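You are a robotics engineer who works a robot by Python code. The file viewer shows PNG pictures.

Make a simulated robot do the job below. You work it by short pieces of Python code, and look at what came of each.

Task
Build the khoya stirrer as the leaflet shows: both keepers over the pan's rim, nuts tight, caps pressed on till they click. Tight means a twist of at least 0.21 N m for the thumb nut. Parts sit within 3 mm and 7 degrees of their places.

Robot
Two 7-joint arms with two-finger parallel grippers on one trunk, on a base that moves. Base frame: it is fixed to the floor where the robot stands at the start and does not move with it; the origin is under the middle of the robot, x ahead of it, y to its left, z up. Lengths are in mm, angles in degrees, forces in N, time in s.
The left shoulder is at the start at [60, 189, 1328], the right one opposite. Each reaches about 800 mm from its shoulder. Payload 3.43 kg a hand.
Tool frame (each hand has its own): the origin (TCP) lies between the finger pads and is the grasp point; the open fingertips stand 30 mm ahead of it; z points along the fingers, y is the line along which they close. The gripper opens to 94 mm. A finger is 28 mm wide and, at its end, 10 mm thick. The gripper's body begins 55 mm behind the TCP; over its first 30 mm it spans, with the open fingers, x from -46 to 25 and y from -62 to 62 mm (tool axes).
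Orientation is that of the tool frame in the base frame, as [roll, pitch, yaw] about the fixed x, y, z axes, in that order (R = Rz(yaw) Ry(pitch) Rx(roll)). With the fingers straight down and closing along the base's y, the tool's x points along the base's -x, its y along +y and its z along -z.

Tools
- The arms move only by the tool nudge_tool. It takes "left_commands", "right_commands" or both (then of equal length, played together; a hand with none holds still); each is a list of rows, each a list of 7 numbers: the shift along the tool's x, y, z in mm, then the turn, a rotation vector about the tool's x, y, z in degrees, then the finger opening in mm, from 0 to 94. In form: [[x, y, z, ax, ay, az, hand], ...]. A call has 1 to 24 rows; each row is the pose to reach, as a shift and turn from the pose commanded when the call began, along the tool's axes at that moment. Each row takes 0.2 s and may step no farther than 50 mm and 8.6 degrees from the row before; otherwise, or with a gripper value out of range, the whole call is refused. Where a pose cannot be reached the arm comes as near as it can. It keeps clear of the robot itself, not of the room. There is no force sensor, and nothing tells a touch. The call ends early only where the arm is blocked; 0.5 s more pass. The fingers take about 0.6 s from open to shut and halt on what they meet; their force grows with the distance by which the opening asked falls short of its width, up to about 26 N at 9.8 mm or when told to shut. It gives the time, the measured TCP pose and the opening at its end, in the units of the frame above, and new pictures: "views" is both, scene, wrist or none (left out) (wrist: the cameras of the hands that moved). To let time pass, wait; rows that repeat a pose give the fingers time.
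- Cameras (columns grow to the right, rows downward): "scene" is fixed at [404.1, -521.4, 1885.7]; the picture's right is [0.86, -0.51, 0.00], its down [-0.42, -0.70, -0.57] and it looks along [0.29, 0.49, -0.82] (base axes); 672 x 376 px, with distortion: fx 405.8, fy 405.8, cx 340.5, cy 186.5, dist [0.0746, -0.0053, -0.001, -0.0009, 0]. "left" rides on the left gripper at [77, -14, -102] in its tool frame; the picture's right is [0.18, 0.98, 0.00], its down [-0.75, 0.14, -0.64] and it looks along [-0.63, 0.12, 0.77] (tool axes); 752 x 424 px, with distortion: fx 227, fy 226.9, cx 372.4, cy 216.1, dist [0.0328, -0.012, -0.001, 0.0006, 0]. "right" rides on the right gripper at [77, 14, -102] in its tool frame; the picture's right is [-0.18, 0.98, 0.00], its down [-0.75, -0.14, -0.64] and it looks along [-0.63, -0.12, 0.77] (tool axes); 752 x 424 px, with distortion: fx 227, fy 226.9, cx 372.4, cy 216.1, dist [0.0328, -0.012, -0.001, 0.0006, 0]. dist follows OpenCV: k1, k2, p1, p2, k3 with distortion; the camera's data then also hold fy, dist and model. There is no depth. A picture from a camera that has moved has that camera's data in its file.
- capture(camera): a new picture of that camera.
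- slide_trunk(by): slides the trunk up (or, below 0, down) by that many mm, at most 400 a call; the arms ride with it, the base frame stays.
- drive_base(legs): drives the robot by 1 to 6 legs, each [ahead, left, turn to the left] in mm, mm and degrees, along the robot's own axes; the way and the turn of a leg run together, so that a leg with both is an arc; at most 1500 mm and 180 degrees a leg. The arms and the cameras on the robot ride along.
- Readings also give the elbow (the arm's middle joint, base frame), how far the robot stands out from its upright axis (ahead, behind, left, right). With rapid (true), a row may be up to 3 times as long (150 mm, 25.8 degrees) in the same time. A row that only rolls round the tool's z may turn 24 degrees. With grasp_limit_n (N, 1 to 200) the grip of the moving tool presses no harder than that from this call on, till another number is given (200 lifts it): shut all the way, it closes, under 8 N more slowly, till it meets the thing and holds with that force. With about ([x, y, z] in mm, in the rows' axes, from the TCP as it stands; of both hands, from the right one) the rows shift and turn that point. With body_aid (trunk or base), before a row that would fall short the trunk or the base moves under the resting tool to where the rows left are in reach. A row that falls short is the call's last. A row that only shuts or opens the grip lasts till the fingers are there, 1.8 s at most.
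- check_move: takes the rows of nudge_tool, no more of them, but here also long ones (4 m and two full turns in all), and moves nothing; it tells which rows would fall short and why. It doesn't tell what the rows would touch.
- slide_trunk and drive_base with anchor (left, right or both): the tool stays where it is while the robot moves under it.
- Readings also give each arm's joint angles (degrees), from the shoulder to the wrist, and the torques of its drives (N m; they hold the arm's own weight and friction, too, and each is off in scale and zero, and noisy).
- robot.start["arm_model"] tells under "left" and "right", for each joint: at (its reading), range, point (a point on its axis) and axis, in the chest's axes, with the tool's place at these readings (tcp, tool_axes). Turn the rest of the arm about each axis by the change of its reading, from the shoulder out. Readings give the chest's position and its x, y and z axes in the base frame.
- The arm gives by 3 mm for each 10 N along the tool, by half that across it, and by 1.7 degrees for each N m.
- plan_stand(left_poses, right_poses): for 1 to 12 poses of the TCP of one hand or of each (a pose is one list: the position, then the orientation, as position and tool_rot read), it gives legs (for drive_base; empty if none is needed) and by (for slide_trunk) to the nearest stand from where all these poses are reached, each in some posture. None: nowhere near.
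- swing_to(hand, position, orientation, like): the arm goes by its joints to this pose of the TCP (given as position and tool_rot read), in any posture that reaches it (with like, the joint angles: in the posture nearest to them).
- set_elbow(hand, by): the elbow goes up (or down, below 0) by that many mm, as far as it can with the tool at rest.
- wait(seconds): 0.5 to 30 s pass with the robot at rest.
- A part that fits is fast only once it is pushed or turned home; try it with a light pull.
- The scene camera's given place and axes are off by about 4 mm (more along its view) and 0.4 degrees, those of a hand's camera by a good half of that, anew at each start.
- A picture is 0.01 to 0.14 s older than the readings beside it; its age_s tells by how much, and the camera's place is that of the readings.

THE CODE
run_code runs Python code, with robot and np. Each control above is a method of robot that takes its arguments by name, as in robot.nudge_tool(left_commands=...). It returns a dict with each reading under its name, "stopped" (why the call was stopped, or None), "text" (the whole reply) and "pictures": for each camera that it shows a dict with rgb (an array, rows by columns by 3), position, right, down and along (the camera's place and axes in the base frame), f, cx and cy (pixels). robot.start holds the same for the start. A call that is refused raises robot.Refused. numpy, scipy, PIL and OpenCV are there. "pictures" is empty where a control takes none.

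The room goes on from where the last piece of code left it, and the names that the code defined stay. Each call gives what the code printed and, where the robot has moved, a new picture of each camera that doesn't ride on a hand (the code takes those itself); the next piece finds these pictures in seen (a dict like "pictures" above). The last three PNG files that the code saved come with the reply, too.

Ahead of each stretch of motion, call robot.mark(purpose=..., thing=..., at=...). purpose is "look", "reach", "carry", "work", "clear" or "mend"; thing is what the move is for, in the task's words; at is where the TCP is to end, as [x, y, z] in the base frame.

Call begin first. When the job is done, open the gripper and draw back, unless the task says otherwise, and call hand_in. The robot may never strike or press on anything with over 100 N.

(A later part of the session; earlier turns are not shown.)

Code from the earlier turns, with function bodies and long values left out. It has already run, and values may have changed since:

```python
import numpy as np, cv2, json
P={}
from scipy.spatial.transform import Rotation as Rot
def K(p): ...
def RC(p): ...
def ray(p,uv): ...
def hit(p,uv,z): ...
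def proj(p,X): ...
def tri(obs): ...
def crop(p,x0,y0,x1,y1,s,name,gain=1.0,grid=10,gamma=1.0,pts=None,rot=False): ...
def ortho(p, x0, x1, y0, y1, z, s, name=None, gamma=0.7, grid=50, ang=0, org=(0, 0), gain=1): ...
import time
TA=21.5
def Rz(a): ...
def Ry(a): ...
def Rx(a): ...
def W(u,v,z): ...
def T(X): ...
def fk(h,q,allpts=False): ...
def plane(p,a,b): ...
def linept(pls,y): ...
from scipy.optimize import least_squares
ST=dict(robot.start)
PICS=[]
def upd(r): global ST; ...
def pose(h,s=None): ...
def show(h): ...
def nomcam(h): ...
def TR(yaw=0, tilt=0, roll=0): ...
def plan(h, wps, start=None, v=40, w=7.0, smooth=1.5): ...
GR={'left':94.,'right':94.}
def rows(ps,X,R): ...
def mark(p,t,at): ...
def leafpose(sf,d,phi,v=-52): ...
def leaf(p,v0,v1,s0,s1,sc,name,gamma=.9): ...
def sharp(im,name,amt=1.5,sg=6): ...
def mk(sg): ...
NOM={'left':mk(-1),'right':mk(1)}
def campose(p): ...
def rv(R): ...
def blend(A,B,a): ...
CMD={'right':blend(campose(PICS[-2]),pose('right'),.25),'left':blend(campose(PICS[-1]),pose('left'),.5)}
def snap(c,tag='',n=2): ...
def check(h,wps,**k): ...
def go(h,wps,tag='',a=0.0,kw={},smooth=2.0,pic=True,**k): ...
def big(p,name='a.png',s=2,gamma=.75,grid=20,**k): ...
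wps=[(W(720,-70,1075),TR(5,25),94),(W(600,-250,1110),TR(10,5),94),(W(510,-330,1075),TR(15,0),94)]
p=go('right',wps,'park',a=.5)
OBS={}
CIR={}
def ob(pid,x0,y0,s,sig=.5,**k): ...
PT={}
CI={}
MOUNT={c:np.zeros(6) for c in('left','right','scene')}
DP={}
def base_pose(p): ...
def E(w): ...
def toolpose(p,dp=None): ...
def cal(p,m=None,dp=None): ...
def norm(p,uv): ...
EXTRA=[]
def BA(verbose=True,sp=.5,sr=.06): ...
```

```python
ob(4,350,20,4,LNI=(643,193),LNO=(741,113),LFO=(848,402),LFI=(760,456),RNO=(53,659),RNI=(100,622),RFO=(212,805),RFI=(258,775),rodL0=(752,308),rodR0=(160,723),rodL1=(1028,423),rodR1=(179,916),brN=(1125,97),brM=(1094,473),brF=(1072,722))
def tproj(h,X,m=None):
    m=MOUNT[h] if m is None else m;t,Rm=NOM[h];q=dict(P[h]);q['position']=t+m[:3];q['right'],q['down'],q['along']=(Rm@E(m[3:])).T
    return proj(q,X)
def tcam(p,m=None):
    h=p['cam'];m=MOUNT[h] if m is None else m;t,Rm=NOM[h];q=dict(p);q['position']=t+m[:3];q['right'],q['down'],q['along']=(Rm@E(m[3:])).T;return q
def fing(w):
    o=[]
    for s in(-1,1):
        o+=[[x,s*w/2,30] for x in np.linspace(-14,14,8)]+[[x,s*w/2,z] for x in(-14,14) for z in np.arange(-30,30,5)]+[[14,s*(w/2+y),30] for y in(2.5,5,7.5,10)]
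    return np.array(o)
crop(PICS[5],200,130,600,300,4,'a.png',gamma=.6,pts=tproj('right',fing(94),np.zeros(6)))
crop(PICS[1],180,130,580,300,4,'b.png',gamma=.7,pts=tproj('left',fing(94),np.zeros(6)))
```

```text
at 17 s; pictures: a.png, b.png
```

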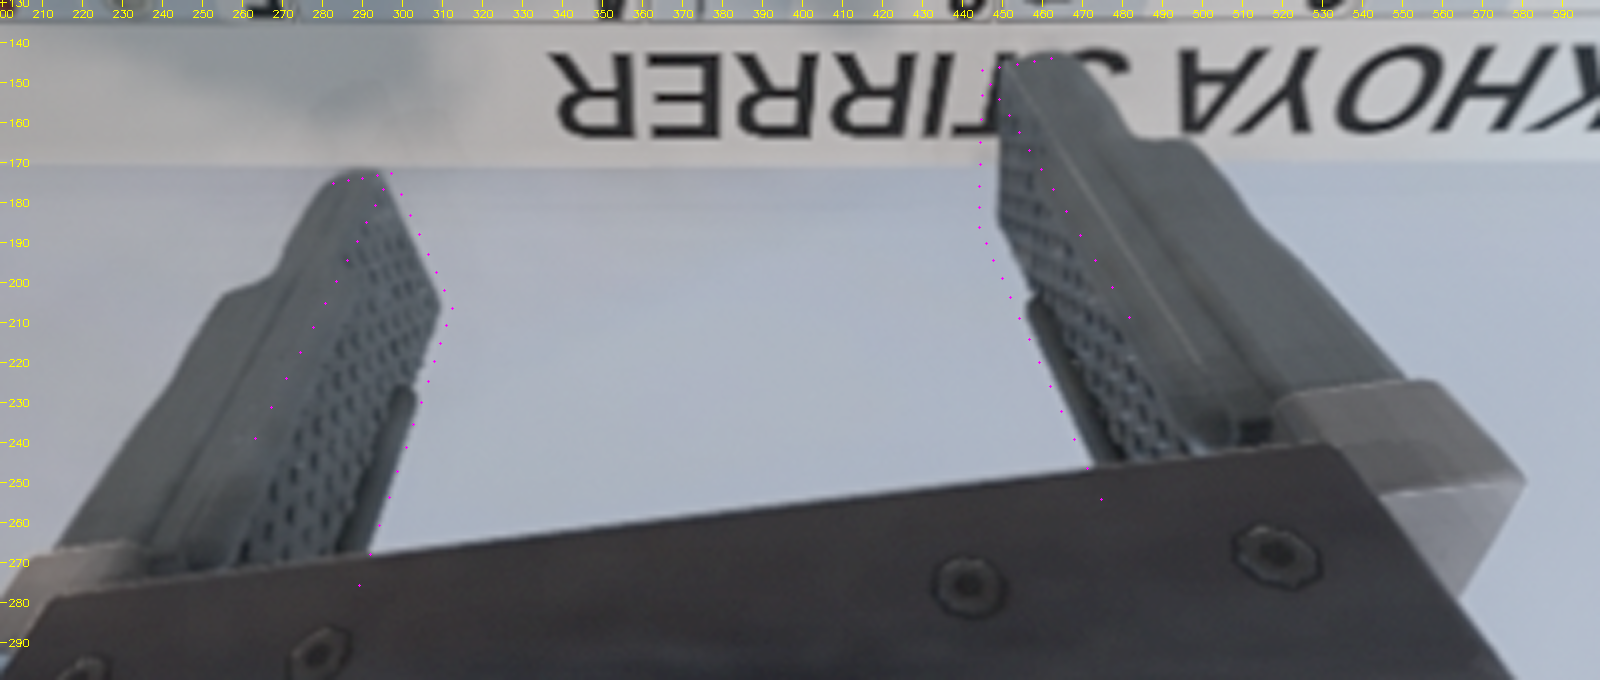

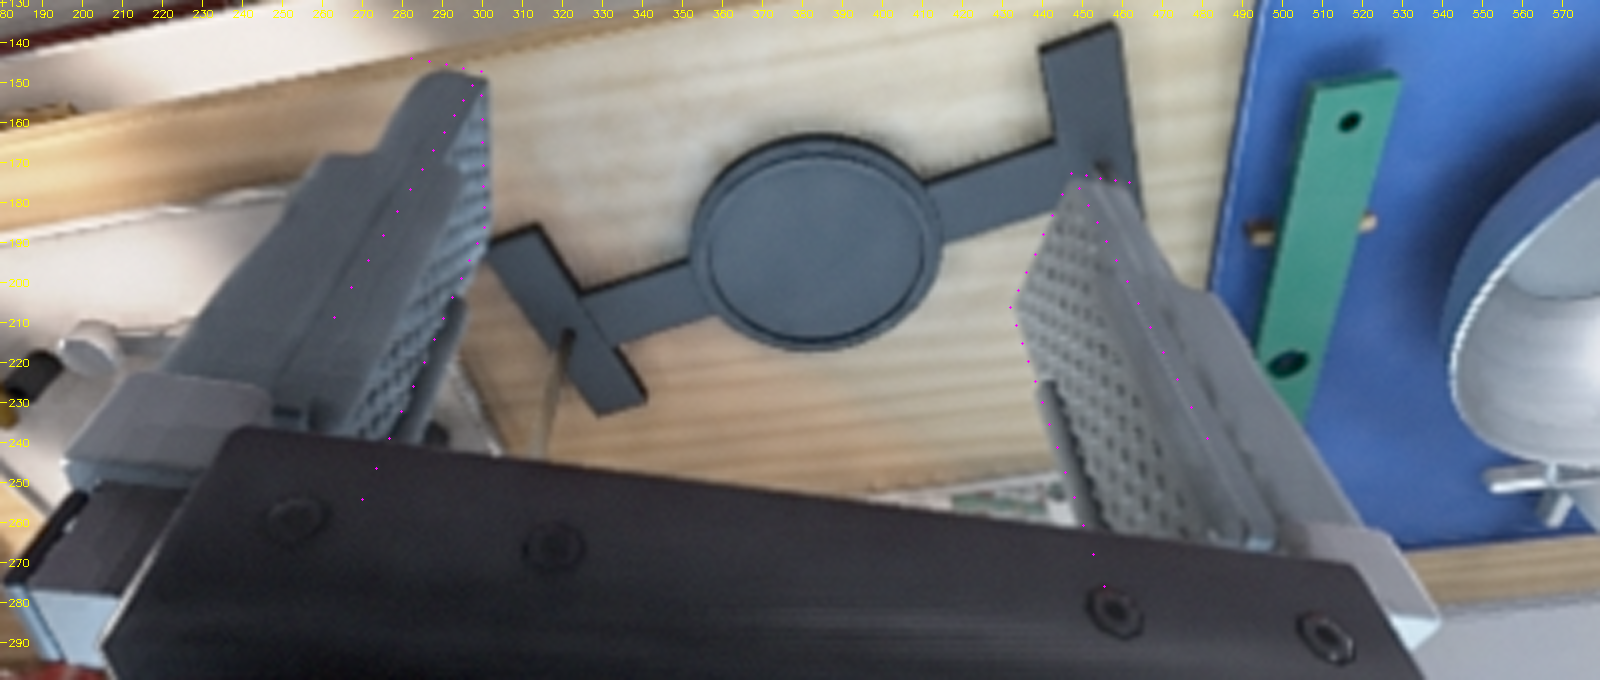

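```python
def cp_(x0,y0,s,v): return np.array(v,float)/s-.5+[x0,y0]
TOBS=[]  # hand,name,side,opening,uv
for n,sd_,v in [('A',-1,(383,172)),('B',-1,(441,304)),('A',1,(1000,62)),('B',1,(998,218)),('S2',-1,(318,655)),('S2',1,(969,586)),('S1',1,(1277,555)),('C',-1,(50,598)),('C',1,(1336,446))]: TOBS.append(('right',n,sd_,94,cp_(200,130,4,v)))
TOBS.append(('right','S1',-1,94,cp_(0,0,2,(438,603))))
for n,sd_,v in [('A',-1,(487,79)),('B',-1,(491,236)),('A',1,(1071,182)),('B',1,(1016,308)),('S1',-1,(297,517)),('S2',-1,(553,547)),('S2',1,(1115,610)),('S1',1,(1326,637)),('C',-1,(233,427)),('C',1,(1353,563))]: TOBS.append(('left',n,sd_,94,cp_(180,130,4,v)))
def toolfit():
    def res(x,pri=True):
        m={'left':x[:6],'right':x[6:12]};xa,xb,dw,z=x[12:16];pts=dict(S1=x[16:19],S2=x[19:22],C=x[22:25]);r=[]
        for h,n,s,w,uv in TOBS:
            X=[xa if n=='A' else xb,s*(w/2+dw),z] if n in('A','B') else pts[n]*[1,s,1]
            r+=list((tproj(h,X,m[h])-uv)/(.7 if n in 'ABC' else .5))
        r+=[(xa-13.8)/.4,(xb+13.8)/.4,(dw-.3)/.7,(z-30)/.7]
        if pri: r+=list(x[:12]/np.tile([1.8,1.8,1.8,.2,.2,.2],2))
        return np.array(r)
    x0=np.r_[np.zeros(12),14,-14,0,30,25,40,-60,25,20,-60,25,48,-55]
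    s=least_squares(res,x0);print(s.x,'\n',s.fun.round(1))
    J=s.jac[:-12];f=s.fun[:-12];Q,_=np.linalg.qr(J[:,12:]);Pm=np.eye(len(f))-Q@Q.T;A=Pm@J[:,:12];b=Pm@f;xm=s.x[:12].copy()
    return lambda pt,ci,m:A@(np.r_[m['left'],m['right']]-xm)+b
EXTRA[:]=[toolfit()]
def basecon(pt,ci,m):
    r=[]
    zs=[pt[n][2] for n in('LNI','LNO','LFI','LFO','RNI','RNO','RFI','RFO')];r+=list((np.array(zs)-np.mean(zs))/.4)
    r+=[(pt['rodL0'][2]-np.mean(zs))/1,(pt['rodR0'][2]-np.mean(zs))/1,(pt['rodL1'][2]-pt['rodR1'][2])/.2]
    r+=list((pt['rodL1'][:2]-pt['rodL0'][:2])/.5)+list((pt['rodR1'][:2]-pt['rodR0'][:2])/.5)
    r+=[(pt['brN'][2]-pt['brM'][2])/.3,(pt['brF'][2]-pt['brM'][2])/.3]+list(((pt['brN']+pt['brF'])/2-pt['brM'])[:2]/.3)
    r+=[(np.linalg.norm(pt['brN']-pt['brF'])-np.linalg.norm(pt['rodL1']-pt['rodR1']))/.3]
    return r
EXTRA.append(basecon)
BA()
```

```text
[  2.32  -1.13  -3.46   0.15   0.     0.06  -2.76  -1.29   4.09  -0.13   0.08   0.01  13.68 -13.66   0.77  29.91  25.33  38.57 -64.6   25.26  21.22 -64.48
  23.91  46.62 -55.74] 
 [-0.9 -0.6  0.7  0.8  1.2 -0.  -0.3  1.1 -0.1  0.7  0.2 -0.3 -0.5  0.1  0.4  0.2  0.1 -0.7 -0.2 -0.5  0.7  0.9  0.2 -2.4 -0.  -0.3 -1.   0.3 -0.5  0.9  0.2
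 -0.5 -0.3  0.1  0.1 -0.5  0.3 -0.1  0.5  0.8 -0.3  0.4  0.7 -0.1  1.3 -0.6 -1.9  0.7  0.   0.3 -1.5 -0.7  2.3 -0.6  0.4  0.1]
rms 0.75 bad {} {('x', 0): np.float64(2.9)}
left [ 2.28 -1.2  -2.7  -0.06  0.02 -0.01] +- [0.76 0.32 1.24 0.1  0.09 0.08]
right [-2.99 -1.32  4.61 -0.08  0.07 -0.06] +- [0.72 0.26 1.19 0.11 0.08 0.07]
scene [ 1.79 -1.89  2.06 -0.39 -0.2   0.23] +- [2.65 2.11 2.8  0.13 0.12 0.13]
LFI [616.96  98.63 872.03] +- [1.2  1.   1.65]
LFO [610.77 135.45 872.03] +- [1.12 0.96 1.64]
LNI [474.18  72.56 871.7 ] +- [0.92 0.79 1.62]
LNO [467.39 109.21 872.26] +- [0.93 0.84 1.63]
RFI [ 668.07 -188.99  871.95] +- [1.49 1.08 1.65]
RFO [ 674.78 -224.66  872.04] +- [1.37 0.95 1.65]
RNI [ 525.19 -214.41  871.76] +- [1.01 0.79 1.63]
RNO [ 531.28 -250.79  871.85] +- [1.03 0.94 1.64]
brF [859.38 215.51 890.8 ] +- [1.91 1.54 2.28]
brM [694.68 217.81 890.81] +- [1.65 1.51 2.29]
brN [530.05 220.13 890.85] +- [1.44 1.64 2.31]
rodL0 [542.81 103.77 873.06] +- [0.97 0.79 1.69]
rodL1 [ 542.75  103.8  1024.66] +- [0.98 0.75 1.55]
rodR0 [ 600.06 -220.79  873.4 ] +- [1.11 0.77 1.8 ]
rodR1 [ 600.13 -220.56 1024.68] +- [1.15 0.81 1.56]
shaft1 [ 858.88  440.51 1027.04] +- [4.01 3.46 3.  ]
pfloor [635.53 393.69 869.89  58.64] +- [2.02 2.55 3.45 0.57]
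rim [634.9  393.63 945.93 124.5 ] +- [1.51 1.83 2.16 0.6 ]
at 17 s; pictures: none, as the robot has not moved
```

```python
import matplotlib; matplotlib.use('Agg')
```

```text
Traceback (most recent call last):
  File "code22", line 2, in <module>
    import matplotlib; matplotlib.use('Agg')
    ^^^^^^^^^^^^^^^^^
ModuleNotFoundError: No module named 'matplotlib'
at 17 s; pictures: none, as the robot has not moved
```

```python
def rr(pid,uv,c,zs):
    p=cal(pid);return np.array([np.linalg.norm(T(hit(p,uv,z))[:2]-c) for z in zs])
zs=np.arange(862,950,8.);print(zs)
c=CI['rim'][:2]
for pid,x0,y0,s,pts in [(1,520,40,4,[(350,440),(280,465),(200,512),(130,580),(95,640),(82,700)]),(9,470,30,5,[(400,237),(300,300),(200,395),(120,505),(75,610)]),(0,125,30,5,[(200,527),(260,533),(320,522),(380,490),(425,440)]),(4,350,20,4,[(1395,160),(1355,230),(1339,310),(1348,380),(1375,430)])]:
    for v in pts: print(pid,rr(pid,cp_(x0,y0,s,v),c,zs).round())
for n,a,b in [('cornerR',(527,97),(460,375)),('cornerL',(752,55),(610,357)),('legR',(447,222),(398,440)),('legL',(725,160),(575,413))]:
    for z in(935,942): print(n,T(hit(cal(9),cp_(470,30,5,a),z)),T(hit(cal(1),cp_(520,40,4,b),z)))
for v in((250,920),(400,910)): print(T(hit(cal(9),cp_(470,30,5,v),938)))
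```

```text
[862. 870. 878. 886. 894. 902. 910. 918. 926. 934. 942.]
1 [ 78.  81.  86.  91.  96. 103. 109. 116. 124. 131. 139.]
1 [ 68.  75.  82.  89.  97. 104. 112. 120. 129. 137. 145.]
1 [ 62.  70.  79.  88.  96. 105. 114. 122. 131. 140. 148.]
1 [ 66.  73.  80.  88.  96. 104. 112. 120. 128. 137. 145.]
1 [ 81.  84.  88.  92.  98. 103. 110. 116. 123. 131. 138.]
1 [109. 107. 106. 106. 107. 109. 111. 115. 119. 124. 130.]
9 [ 96.  98. 101. 103. 106. 109. 113. 116. 120. 123. 127.]
9 [ 86.  90.  94.  98. 102. 106. 111. 115. 119. 124. 128.]
9 [ 78.  83.  88.  93.  98. 103. 108. 112. 117. 122. 127.]
9 [ 80.  84.  89.  93.  98. 102. 107. 112. 116. 121. 126.]
9 [ 92.  94.  97.  99. 103. 106. 109. 113. 117. 120. 124.]
0 [ 83.  86.  90.  95. 100. 105. 111. 117. 124. 130. 137.]
0 [ 71.  78.  85.  92.  99. 107. 114. 122. 130. 137. 145.]
0 [ 66.  74.  82.  90.  99. 107. 115. 123. 132. 140. 148.]
0 [ 68.  75.  82.  89.  97. 104. 112. 120. 128. 136. 144.]
0 [ 83.  86.  89.  93.  97. 102. 108. 114. 120. 126. 133.]
4 [ 54.  63.  71.  80.  89.  98. 107. 116. 125. 135. 144.]
4 [ 67.  73.  80.  87.  94. 102. 110. 119. 127. 136. 145.]
4 [ 85.  87.  90.  94.  99. 104. 110. 117. 124. 132. 139.]
4 [111. 109. 107. 107. 108. 110. 113. 117. 122. 127. 133.]
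4 [138. 133. 129. 125. 123. 121. 121. 121. 123. 125. 129.]
cornerR [490.4  374.11 935.  ] [490.47 374.13 935.  ]
cornerR [488.95 369.34 942.  ] [486.41 366.82 942.  ]
cornerL [491.83 429.36 935.  ] [493.86 431.59 935.  ]
cornerL [490.35 423.58 942.  ] [489.75 423.24 942.  ]
legR [517.35 362.46 935.  ] [517.07 362.61 935.  ]
legR [515.41 357.91 942.  ] [512.53 355.51 942.  ]
legL [516.32 432.98 935.  ] [518.11 431.29 935.  ]
legL [514.4  427.14 942.  ] [513.55 422.94 942.  ]
[776.53 362.34 938.  ]
[782.71 422.36 938.  ]
at 17 s; pictures: none, as the robot has not moved
```

```python
pc=CI['rim'][:2].copy();phi=50;er=np.array([-np.cos(np.radians(phi)),np.sin(np.radians(phi))])
Rg=TR(90-phi,0,-25);Xg=W(*(pc+er*121.5),942.5)
pre=Xg-75*Rg[:,2]
mid=(W(530,380,1140),TR(12,0,-8),70)
check('left',[mid,(pre,Rg,44),(Xg,Rg,44)])
mark('reach','pan',Xg)
p1=go('left',[mid],'pan1',a=.5);big(p1,'a.png',gamma=.9)
```

```text
16 every row is in reach
#11 pan1 cmdT [ 530.  380. 1140.] read-cmd [-2.  -1.2  0.5] cam-cmd [-2.2 -0.3  0.8] rot [ 0.02 -0.06  0.02] grip 69.9 
   q [45.8, 13.4, 23.2, 124.8, 21.8, 21.6, -32.8] tq [0.58, -8.42, -7.8, -1.64, -0.01, 0.08, -0.09] t 20.2
at 20 s; pictures: scene, a.png
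```

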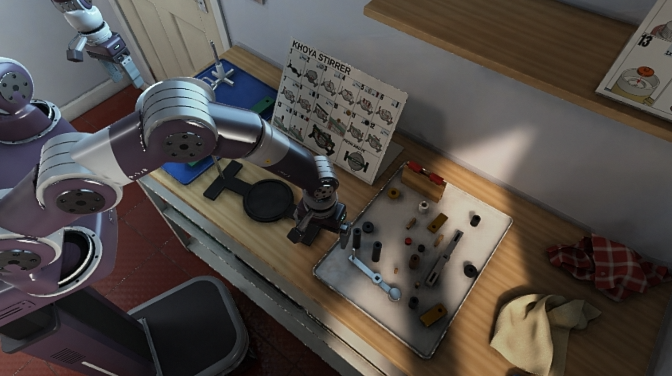

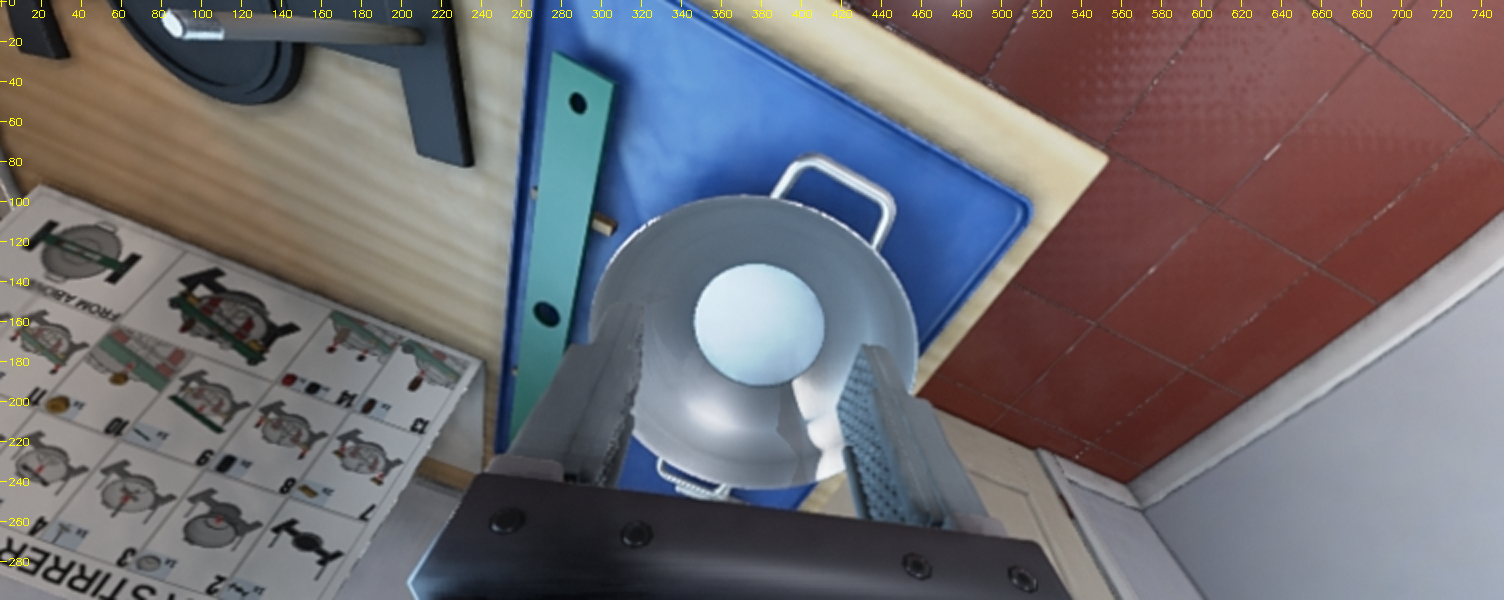

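```python
from scipy.ndimage import map_coordinates,gaussian_filter
def circ(c,a=None,n=72):
    a=np.radians(np.arange(0,360,360/n) if a is None else np.array(a,float))
    return np.c_[c[0]+c[3]*np.cos(a),c[1]+c[3]*np.sin(a),np.full(len(a),c[2])]@Rz(TA).T
def edges(p,uv,nrm,rng=3,sign=0,chan=None,minq=4):
    im=p['rgb'].astype(float) if chan is None else (p['rgb'].astype(float)@np.array(chan))[...,None]
    ts=np.arange(-rng-1,rng+1.01,.1);out=[];qs=[]
    for q,n in zip(uv,nrm):
        n=n/np.linalg.norm(n);tg=np.array([-n[1],n[0]])
        pts=q+ts[:,None,None]*n+np.array([-1,0,1])[None,:,None]*tg*.7
        pr=np.stack([map_coordinates(im[...,k],[pts[...,1],pts[...,0]],order=1,mode='nearest').mean(1) for k in range(im.shape[2])],1)
        g=gaussian_filter(pr,(5,0),order=(1,0))*10
        s=np.linalg.norm(g,axis=1) if sign==0 else sign*g.mean(1)
        s=s[10:-10];i=np.argmax(s);ok=0<i<len(s)-1 and s[i]>minq and 1<q[0]<p['rgb'].shape[1]-2 and 1<q[1]<p['rgb'].shape[0]-2
        out.append(q+ts[10+i]*n);qs.append(s[i] if ok else 0)
    return np.array(out),np.array(qs)
def cedge(p,c,a,**k):
    a=np.array(a,float);uv=proj(p,circ(c,a)).reshape(-1,2);tg=proj(p,circ(c,a+.5)).reshape(-1,2)-uv;out=proj(p,circ(np.array(c)+[0,0,0,.5],a)).reshape(-1,2)-uv
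    n=np.c_[-tg[:,1],tg[:,0]];n*=np.sign((n*out).sum(1))[:,None]
    e,q=edges(p,uv,n,**k);return e[q>0]
q=cal(11)
e1=cedge(q,CI['rim'],np.r_[np.arange(110,260,15),-20,-5,10]);e2=cedge(q,CI['pfloor'],np.r_[np.arange(60,330,20)])
crop(q,270,60,480,260,6,'a.png',pts=np.r_[e1,e2])
crop(q,0,0,320,180,5,'b.png',gamma=.7,pts=proj(q,np.array([W(*PT[n]) for n in PT])))
```

```text
at 20 s; pictures: a.png, b.png
```

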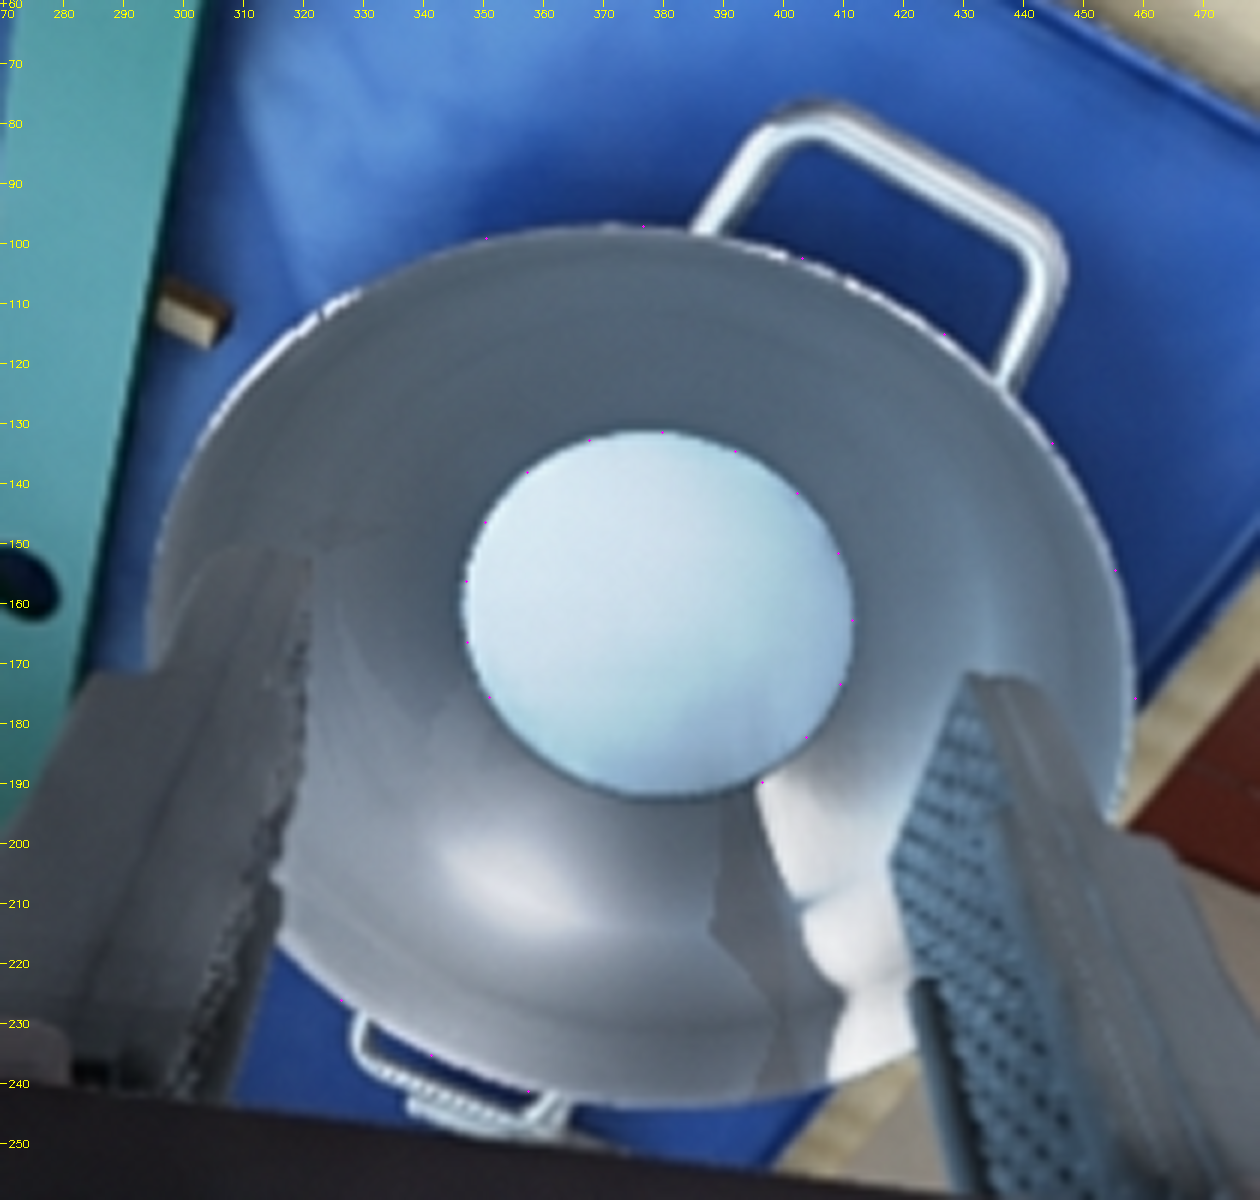

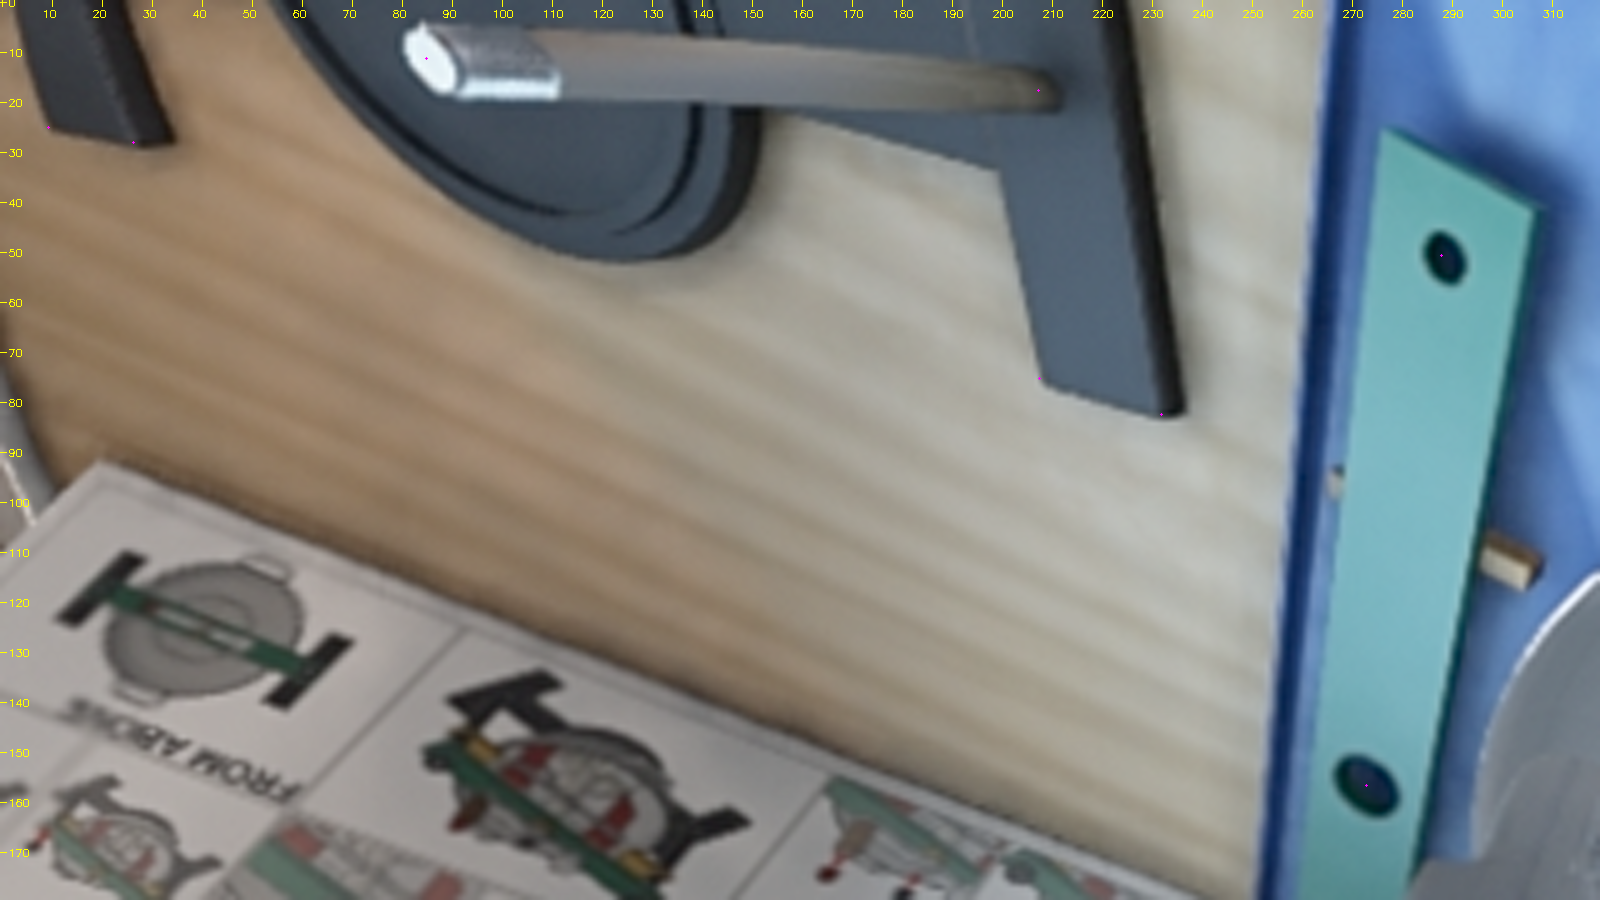

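```python
CIR[11,'rim']=(e1,.5);CIR[11,'pfloor']=(e2,.5)
ob(11,0,0,5,.6,rodL1=(432,60),rodL0=(1040,91),LFI=(1043,384),LFO=(1164,418),RFO=(50,130),RFI=(139,147),brN=(1445,258),brM=(1367,786))
BA(['rim','pfloor','rodL1','rodR1','brM'])
q=cal(11)
for z in(935,):
    h=[T(hit(q,cp_(270,60,6,v),z)) for v in[(706,233),(1008,383),(850,130),(1010,215),(365,1020),(553,1097)]];print(np.array(h))
pc=CI['rim'][:2].copy();Xg=W(*(pc+er*(CI['rim'][3]-3)),CI['rim'][2]-3.5);pre=Xg-60*Rg[:,2]
p2=go('left',[(pre,Rg,44)],'pan2',a=.5)
q=cal(p2);big(q,'a.png',gamma=.9,pts=proj(q,circ(CI['rim'])))
```

```text
rms 0.73 bad {} {('c', 1, 'rim'): np.float64(2.7), ('x', 0): np.float64(2.9)}
left [ 2.32 -1.3  -2.89 -0.01  0.06 -0.02] +- [0.74 0.29 1.23 0.09 0.07 0.06]
right [-2.92 -1.29  4.45 -0.05  0.07 -0.07] +- [0.71 0.25 1.18 0.1  0.07 0.06]
scene [ 1.9  -2.49  2.49 -0.38 -0.22  0.22] +- [2.65 1.98 2.83 0.13 0.12 0.12]
brM [694.47 218.3  890.57] +- [1.09 0.71 1.57]
rodL1 [ 542.51  104.2  1024.37] +- [0.84 0.5  1.4 ]
rodR1 [ 600.13 -220.31 1024.4 ] +- [1.12 0.76 1.41]
pfloor [635.1  395.01 868.89  58.88] +- [1.15 0.75 1.82 0.28]
rim [635.52 395.58 944.68 125.08] +- [1.06 0.78 1.64 0.35]
[[516.92 363.2  935.  ]
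 [516.67 434.16 935.  ]
 [489.3  381.23 935.  ]
 [489.53 417.04 935.  ]
 [766.63 359.44 935.  ]
 [767.86 425.12 935.  ]]
#12 pan2 cmdT [540.7 508.5 995.6] read-cmd [ 1.   0.5 -0.7] cam-cmd [0.6 1.1 0.3] rot [ 0.18 -0.04  0.25] grip 44.1 
   q [74.1, 40.8, 40.3, 87.1, 56.5, 29.7, -66.4] tq [-0.11, -12.59, -8.27, -0.99, 0.11, 0.34, -0.13] t 22.7
at 23 s; pictures: scene, a.png
```

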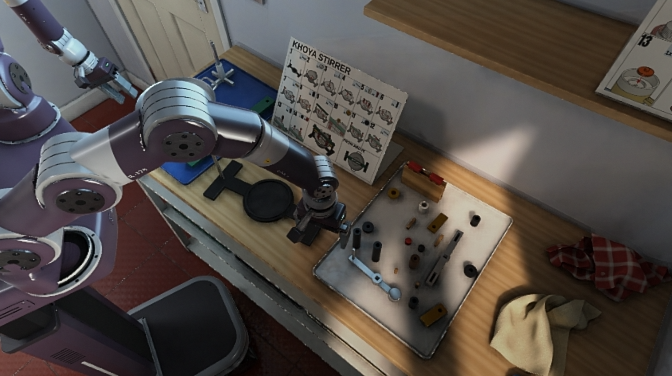

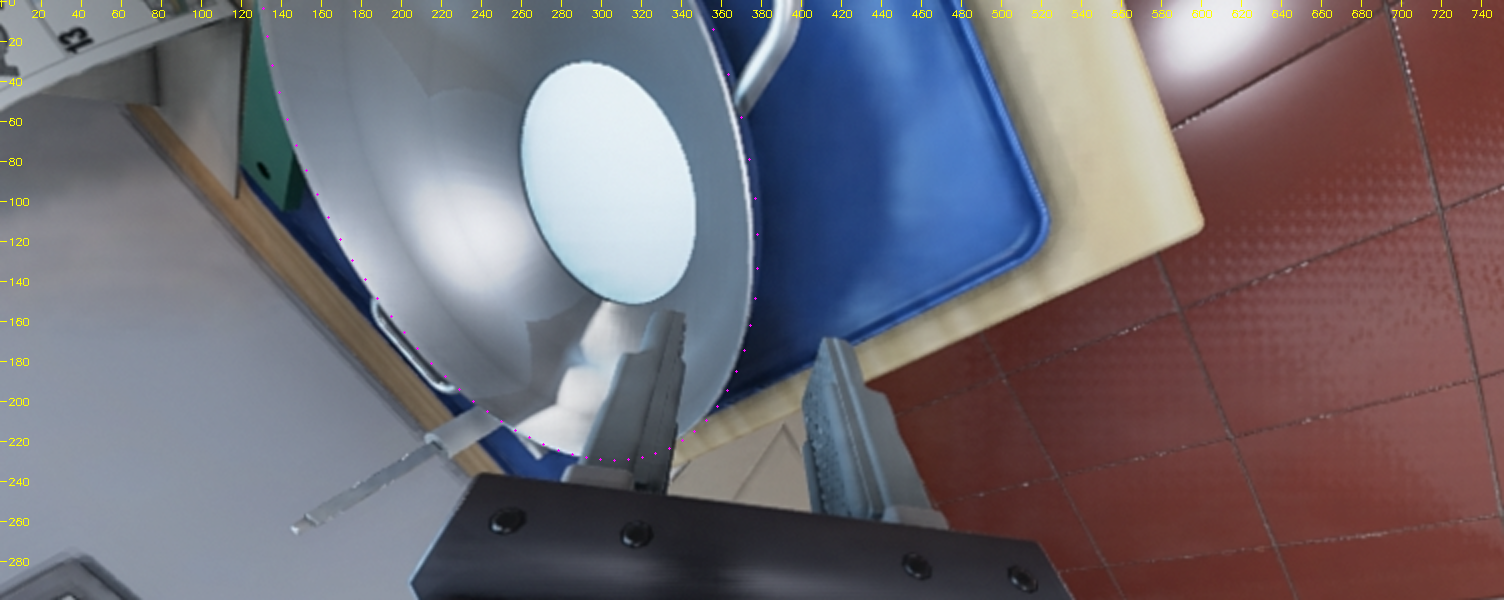

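```python
e1=cedge(q,CI['rim'],np.r_[np.arange(100,150,7),-60,-50,-40,-30,-20,50,58],sign=-1);e2=cedge(q,CI['pfloor'],np.r_[np.arange(60,330,20)],sign=-1)
crop(q,240,0,460,240,5,'a.png',gamma=.6,pts=np.r_[e1,e2])
crop(q,130,130,300,280,7,'b.png',gamma=.9)
```

```text
at 23 s; pictures: a.png, b.png
```

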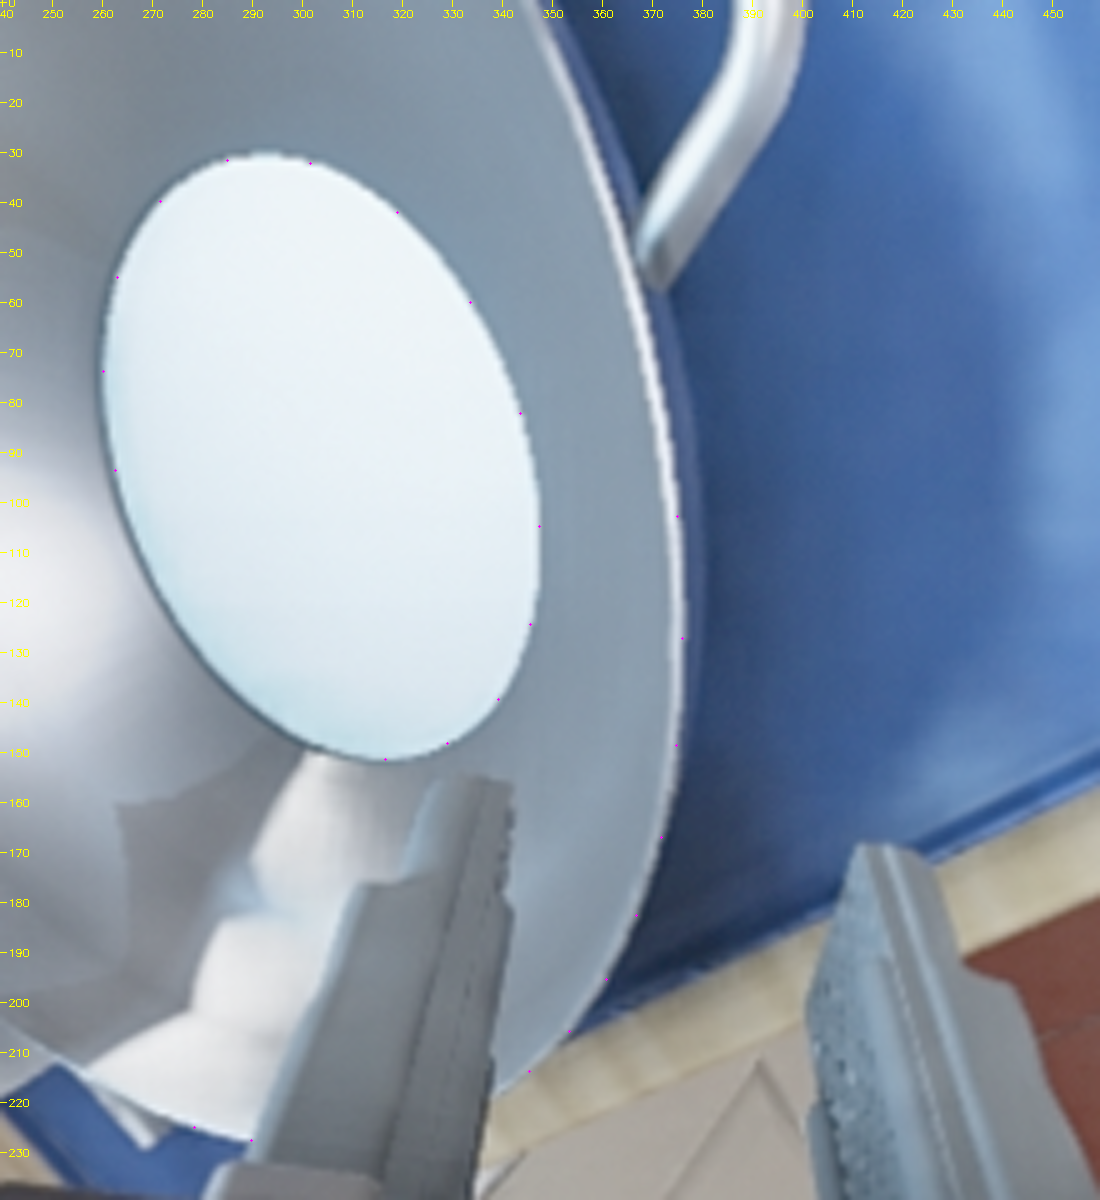

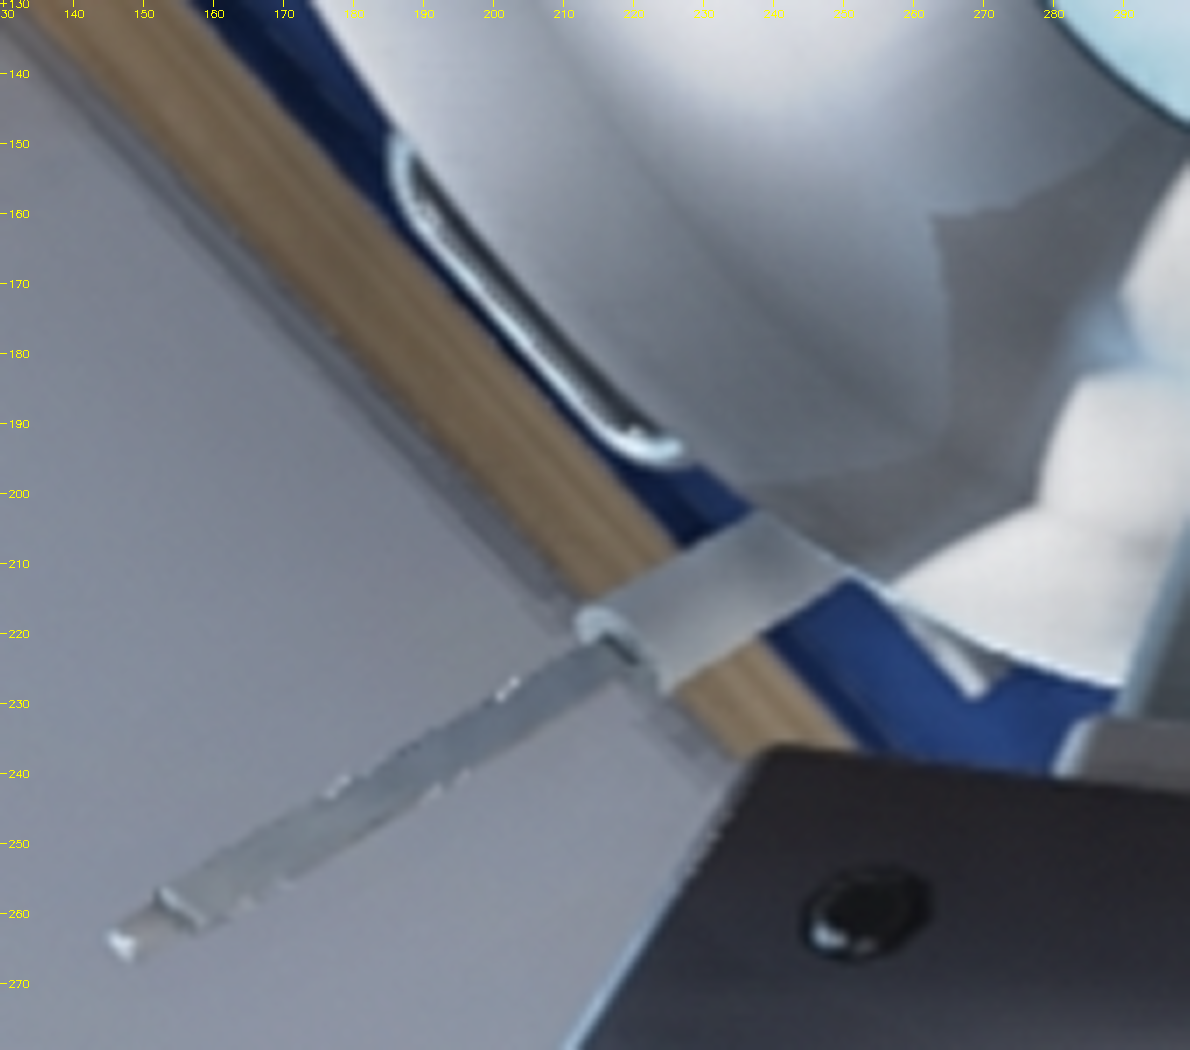

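```python
CIR[12,'rim']=(np.r_[e1,cp_(240,0,5,[(560,40),(610,180),(655,340)]),cp_(130,130,7,[(330,35),(520,300),(720,480)])],.6);CIR[12,'pfloor']=(e2,.5)
ob(12,130,130,7,shaft1=(121,945));ob(12,0,0,2,.8,brF=(263,170))
BA(['rim','pfloor','shaft1','rodL1','rodR1'])
zs=np.arange(905,950,4.);print(zs);c=CI['rim'][:2]
for v in [(570,40),(622,150),(680,330),(700,470),(706,580),(700,690)]: print(rr(12,cp_(240,0,5,v),c,zs).round(1))
for pid,x0,y0,s,pts in [(1,520,40,4,[(350,440),(82,700)]),(9,470,30,5,[(400,237),(300,300),(200,395),(120,505),(75,610)]),(4,350,20,4,[(1339,310),(1348,380),(1375,430)])]:
    for v in pts: print(pid,rr(pid,cp_(x0,y0,s,v),c,zs).round(1))
print(T(hit(cal(12),cp_(240,0,5,(655,265)),935)))
```

```text
rms 0.74 bad {(9, 'RNI'): [-2.7, 0.7]} {('x', 0): np.float64(2.9)}
left [ 2.31 -1.33 -3.25 -0.01  0.07  0.  ] +- [0.72 0.27 1.21 0.08 0.06 0.06]
right [-2.93 -1.29  4.1  -0.05  0.08 -0.05] +- [0.69 0.25 1.16 0.09 0.07 0.06]
scene [ 1.59 -2.36  2.45 -0.35 -0.21  0.2 ] +- [2.61 1.93 2.8  0.12 0.12 0.11]
rodL1 [ 542.6   104.17 1024.92] +- [0.83 0.46 1.34]
rodR1 [ 600.07 -220.04 1024.94] +- [1.11 0.72 1.35]
shaft1 [ 857.11  439.63 1030.02] +- [1.66 0.88 1.41]
pfloor [635.39 395.09 869.17  58.7 ] +- [0.98 0.49 1.45 0.19]
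rim [635.1  394.82 946.13 124.74] +- [0.95 0.5  1.35 0.27]
[905. 909. 913. 917. 921. 925. 929. 933. 937. 941. 945. 949.]
[110.7 112.  113.4 114.9 116.3 117.8 119.3 120.8 122.3 123.9 125.5 127.1]
[110.6 112.2 113.8 115.4 117.  118.6 120.2 121.8 123.5 125.1 126.8 128.5]
[110.8 112.5 114.2 115.9 117.7 119.4 121.1 122.9 124.6 126.3 128.1 129.8]
[110.3 112.1 113.8 115.5 117.3 119.  120.8 122.5 124.3 126.  127.8 129.5]
[110.8 112.4 114.1 115.7 117.4 119.1 120.7 122.4 124.1 125.8 127.5 129.2]
[111.8 113.2 114.6 116.1 117.6 119.1 120.7 122.2 123.8 125.3 126.9 128.5]
1 [105.3 108.7 112.1 115.7 119.3 123.  126.7 130.5 134.3 138.2 142.2 146.1]
1 [109.9 111.3 112.9 114.7 116.7 118.9 121.2 123.7 126.3 129.1 132.1 135.1]
9 [110.9 112.5 114.2 116.  117.8 119.6 121.4 123.3 125.2 127.2 129.1 131.1]
9 [108.2 110.4 112.5 114.7 116.9 119.1 121.3 123.6 125.8 128.1 130.4 132.6]
9 [104.8 107.3 109.8 112.2 114.7 117.1 119.6 122.  124.5 126.9 129.4 131.9]
9 [104.3 106.6 109.  111.3 113.7 116.  118.4 120.8 123.2 125.6 128.  130.4]
9 [107.3 109.1 110.8 112.7 114.5 116.4 118.3 120.2 122.2 124.2 126.3 128.3]
4 [106.6 109.8 113.  116.4 119.9 123.5 127.2 130.9 134.8 138.7 142.7 146.8]
4 [111.5 113.  114.7 116.7 118.9 121.2 123.8 126.5 129.4 132.4 135.6 138.9]
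4 [121.1 120.9 120.9 121.3 121.8 122.7 123.8 125.1 126.7 128.5 130.5 132.8]
[519.05 433.81 935.  ]
at 23 s; pictures: none, as the robot has not moved
```

```python
def grip(h,w,lim=None,tag='grip',pic=True):
    kw={} if lim is None else dict(grasp_limit_n=lim)
    r=upd(robot.nudge_tool(**{h+'_commands':[[0,0,0,0,0,0,float(w)]]},**kw));GR[h]=float(w)
    if not pic: return r
    time.sleep(.6);p=snap(h,tag);X,R=CMD[h]
    print(f"#{p['id']} {tag} grip",ST[h+'_grip_width'],'read-cmd',T(pose(h)[0]-X).round(1),'cam-cmd',T(campose(p)[0]-X).round(1),'tq',ST[h+'_joint torques'],'t',ST['time']);return p
pc=CI['rim'][:2].copy();Rg=TR(90-phi,0,-18);Xg=W(*(pc+er*125.0),949.8)
d=toolpose(cal(12))[0]-CMD['left'][0];print(T(d))
mark('reach','pan',Xg)
p=go('left',[(Xg-28*Rg[:,2],Rg,36,25),(Xg,Rg,24,14)],'pan3')
q=cal(p);big(q,'a.png',gamma=.9,pts=proj(q,circ(CI['rim'])))
p=grip('left',0);big(p,'b.png',gamma=.9,pts=proj(cal(p),circ(CI['rim'])))
```

```text
[-0.07  0.45 -0.28]
#13 pan3 cmdT [554.8 490.6 949.8] read-cmd [ 0.2 -0.2 -0.6] cam-cmd [0.7 0.7 0.4] rot [-0.13  0.21  0.07] grip 23.7 
   q [66.8, 45.8, 43.2, 82.5, 60.9, 20.6, -64.8] tq [0.39, -12.9, -8.31, -0.96, 0.04, 0.28, -0.14] t 24.4
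#14 grip grip 5.1 read-cmd [-0.3 -0.5  0.6] cam-cmd [-1.7  1.7 -1. ] tq [0.03, -12.92, -7.54, -0.49, 0.24, 0.15, -0.02] t 25.0
at 25 s; pictures: scene, a.png, b.png
```

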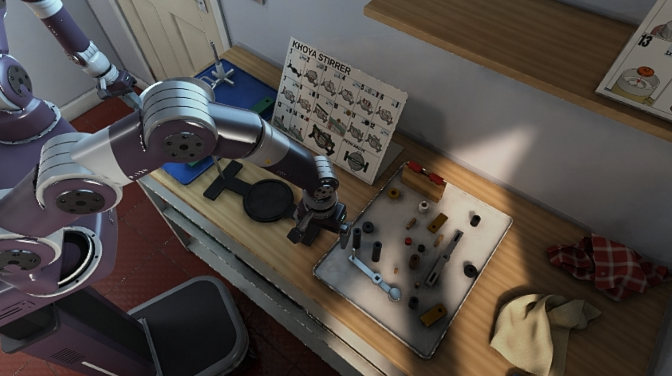

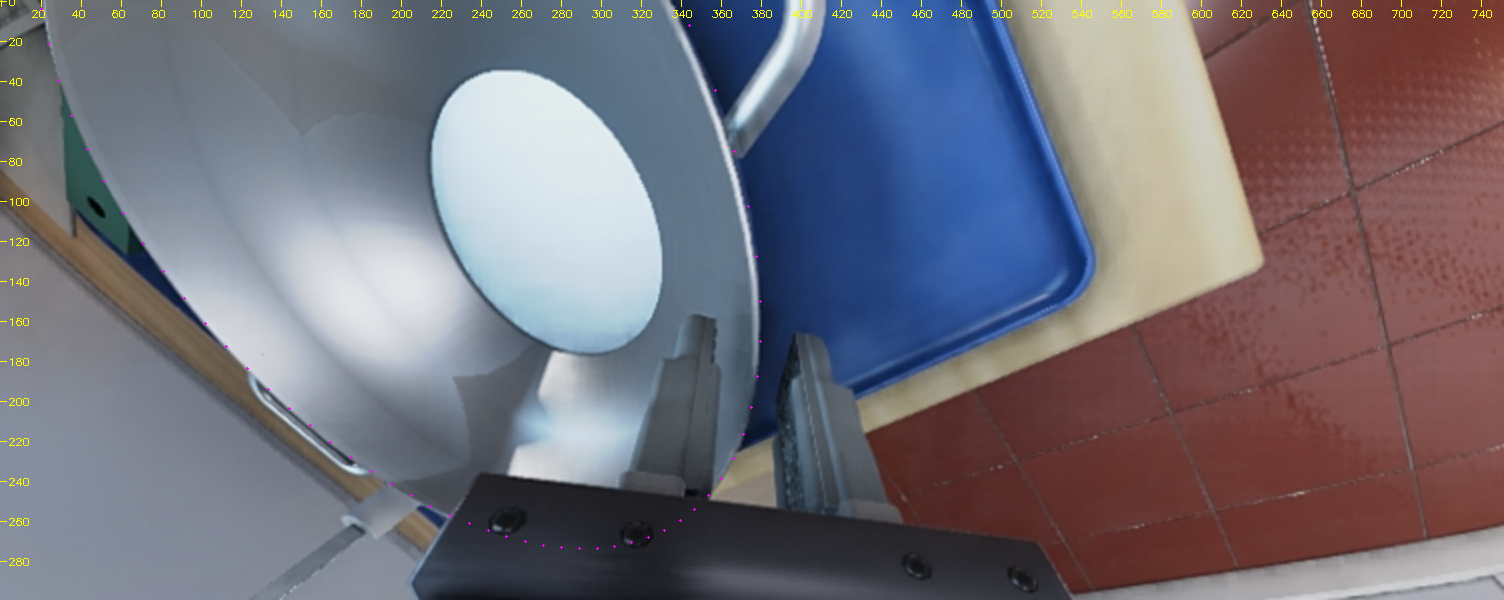

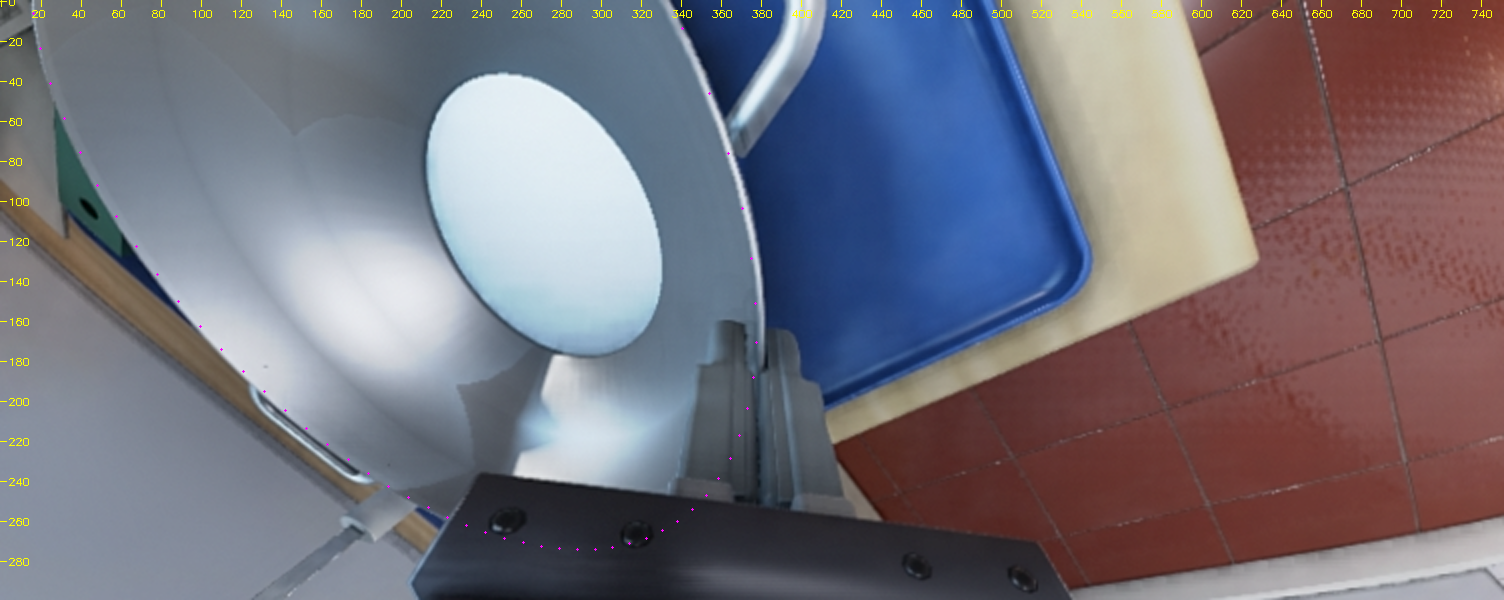

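```python
mark('carry','pan',Xg+[0,0,20])
p=go('left',[(Xg+[0,0,20],Rg,0,7)],'panlift');big(p,'a.png',gamma=.9,pts=proj(cal(14),circ(CI['rim'])))
pr=snap('right','panlift');crop(pr,552,100,752,330,4,'b.png')
```

```text
#15 panlift cmdT [554.8 490.6 969.8] read-cmd [ 0.2 -0.7 -1.2] cam-cmd [-1.3  0.6 -1.5] rot [ 0.3   0.31 -0.13] grip 7.8 
   q [66.6, 43.1, 40.5, 87.5, 60.2, 20.4, -64.0] tq [0.46, -15.97, -9.71, -1.12, 0.38, 1.27, -0.07] t 26.9
at 27 s; pictures: scene, a.png, b.png
```

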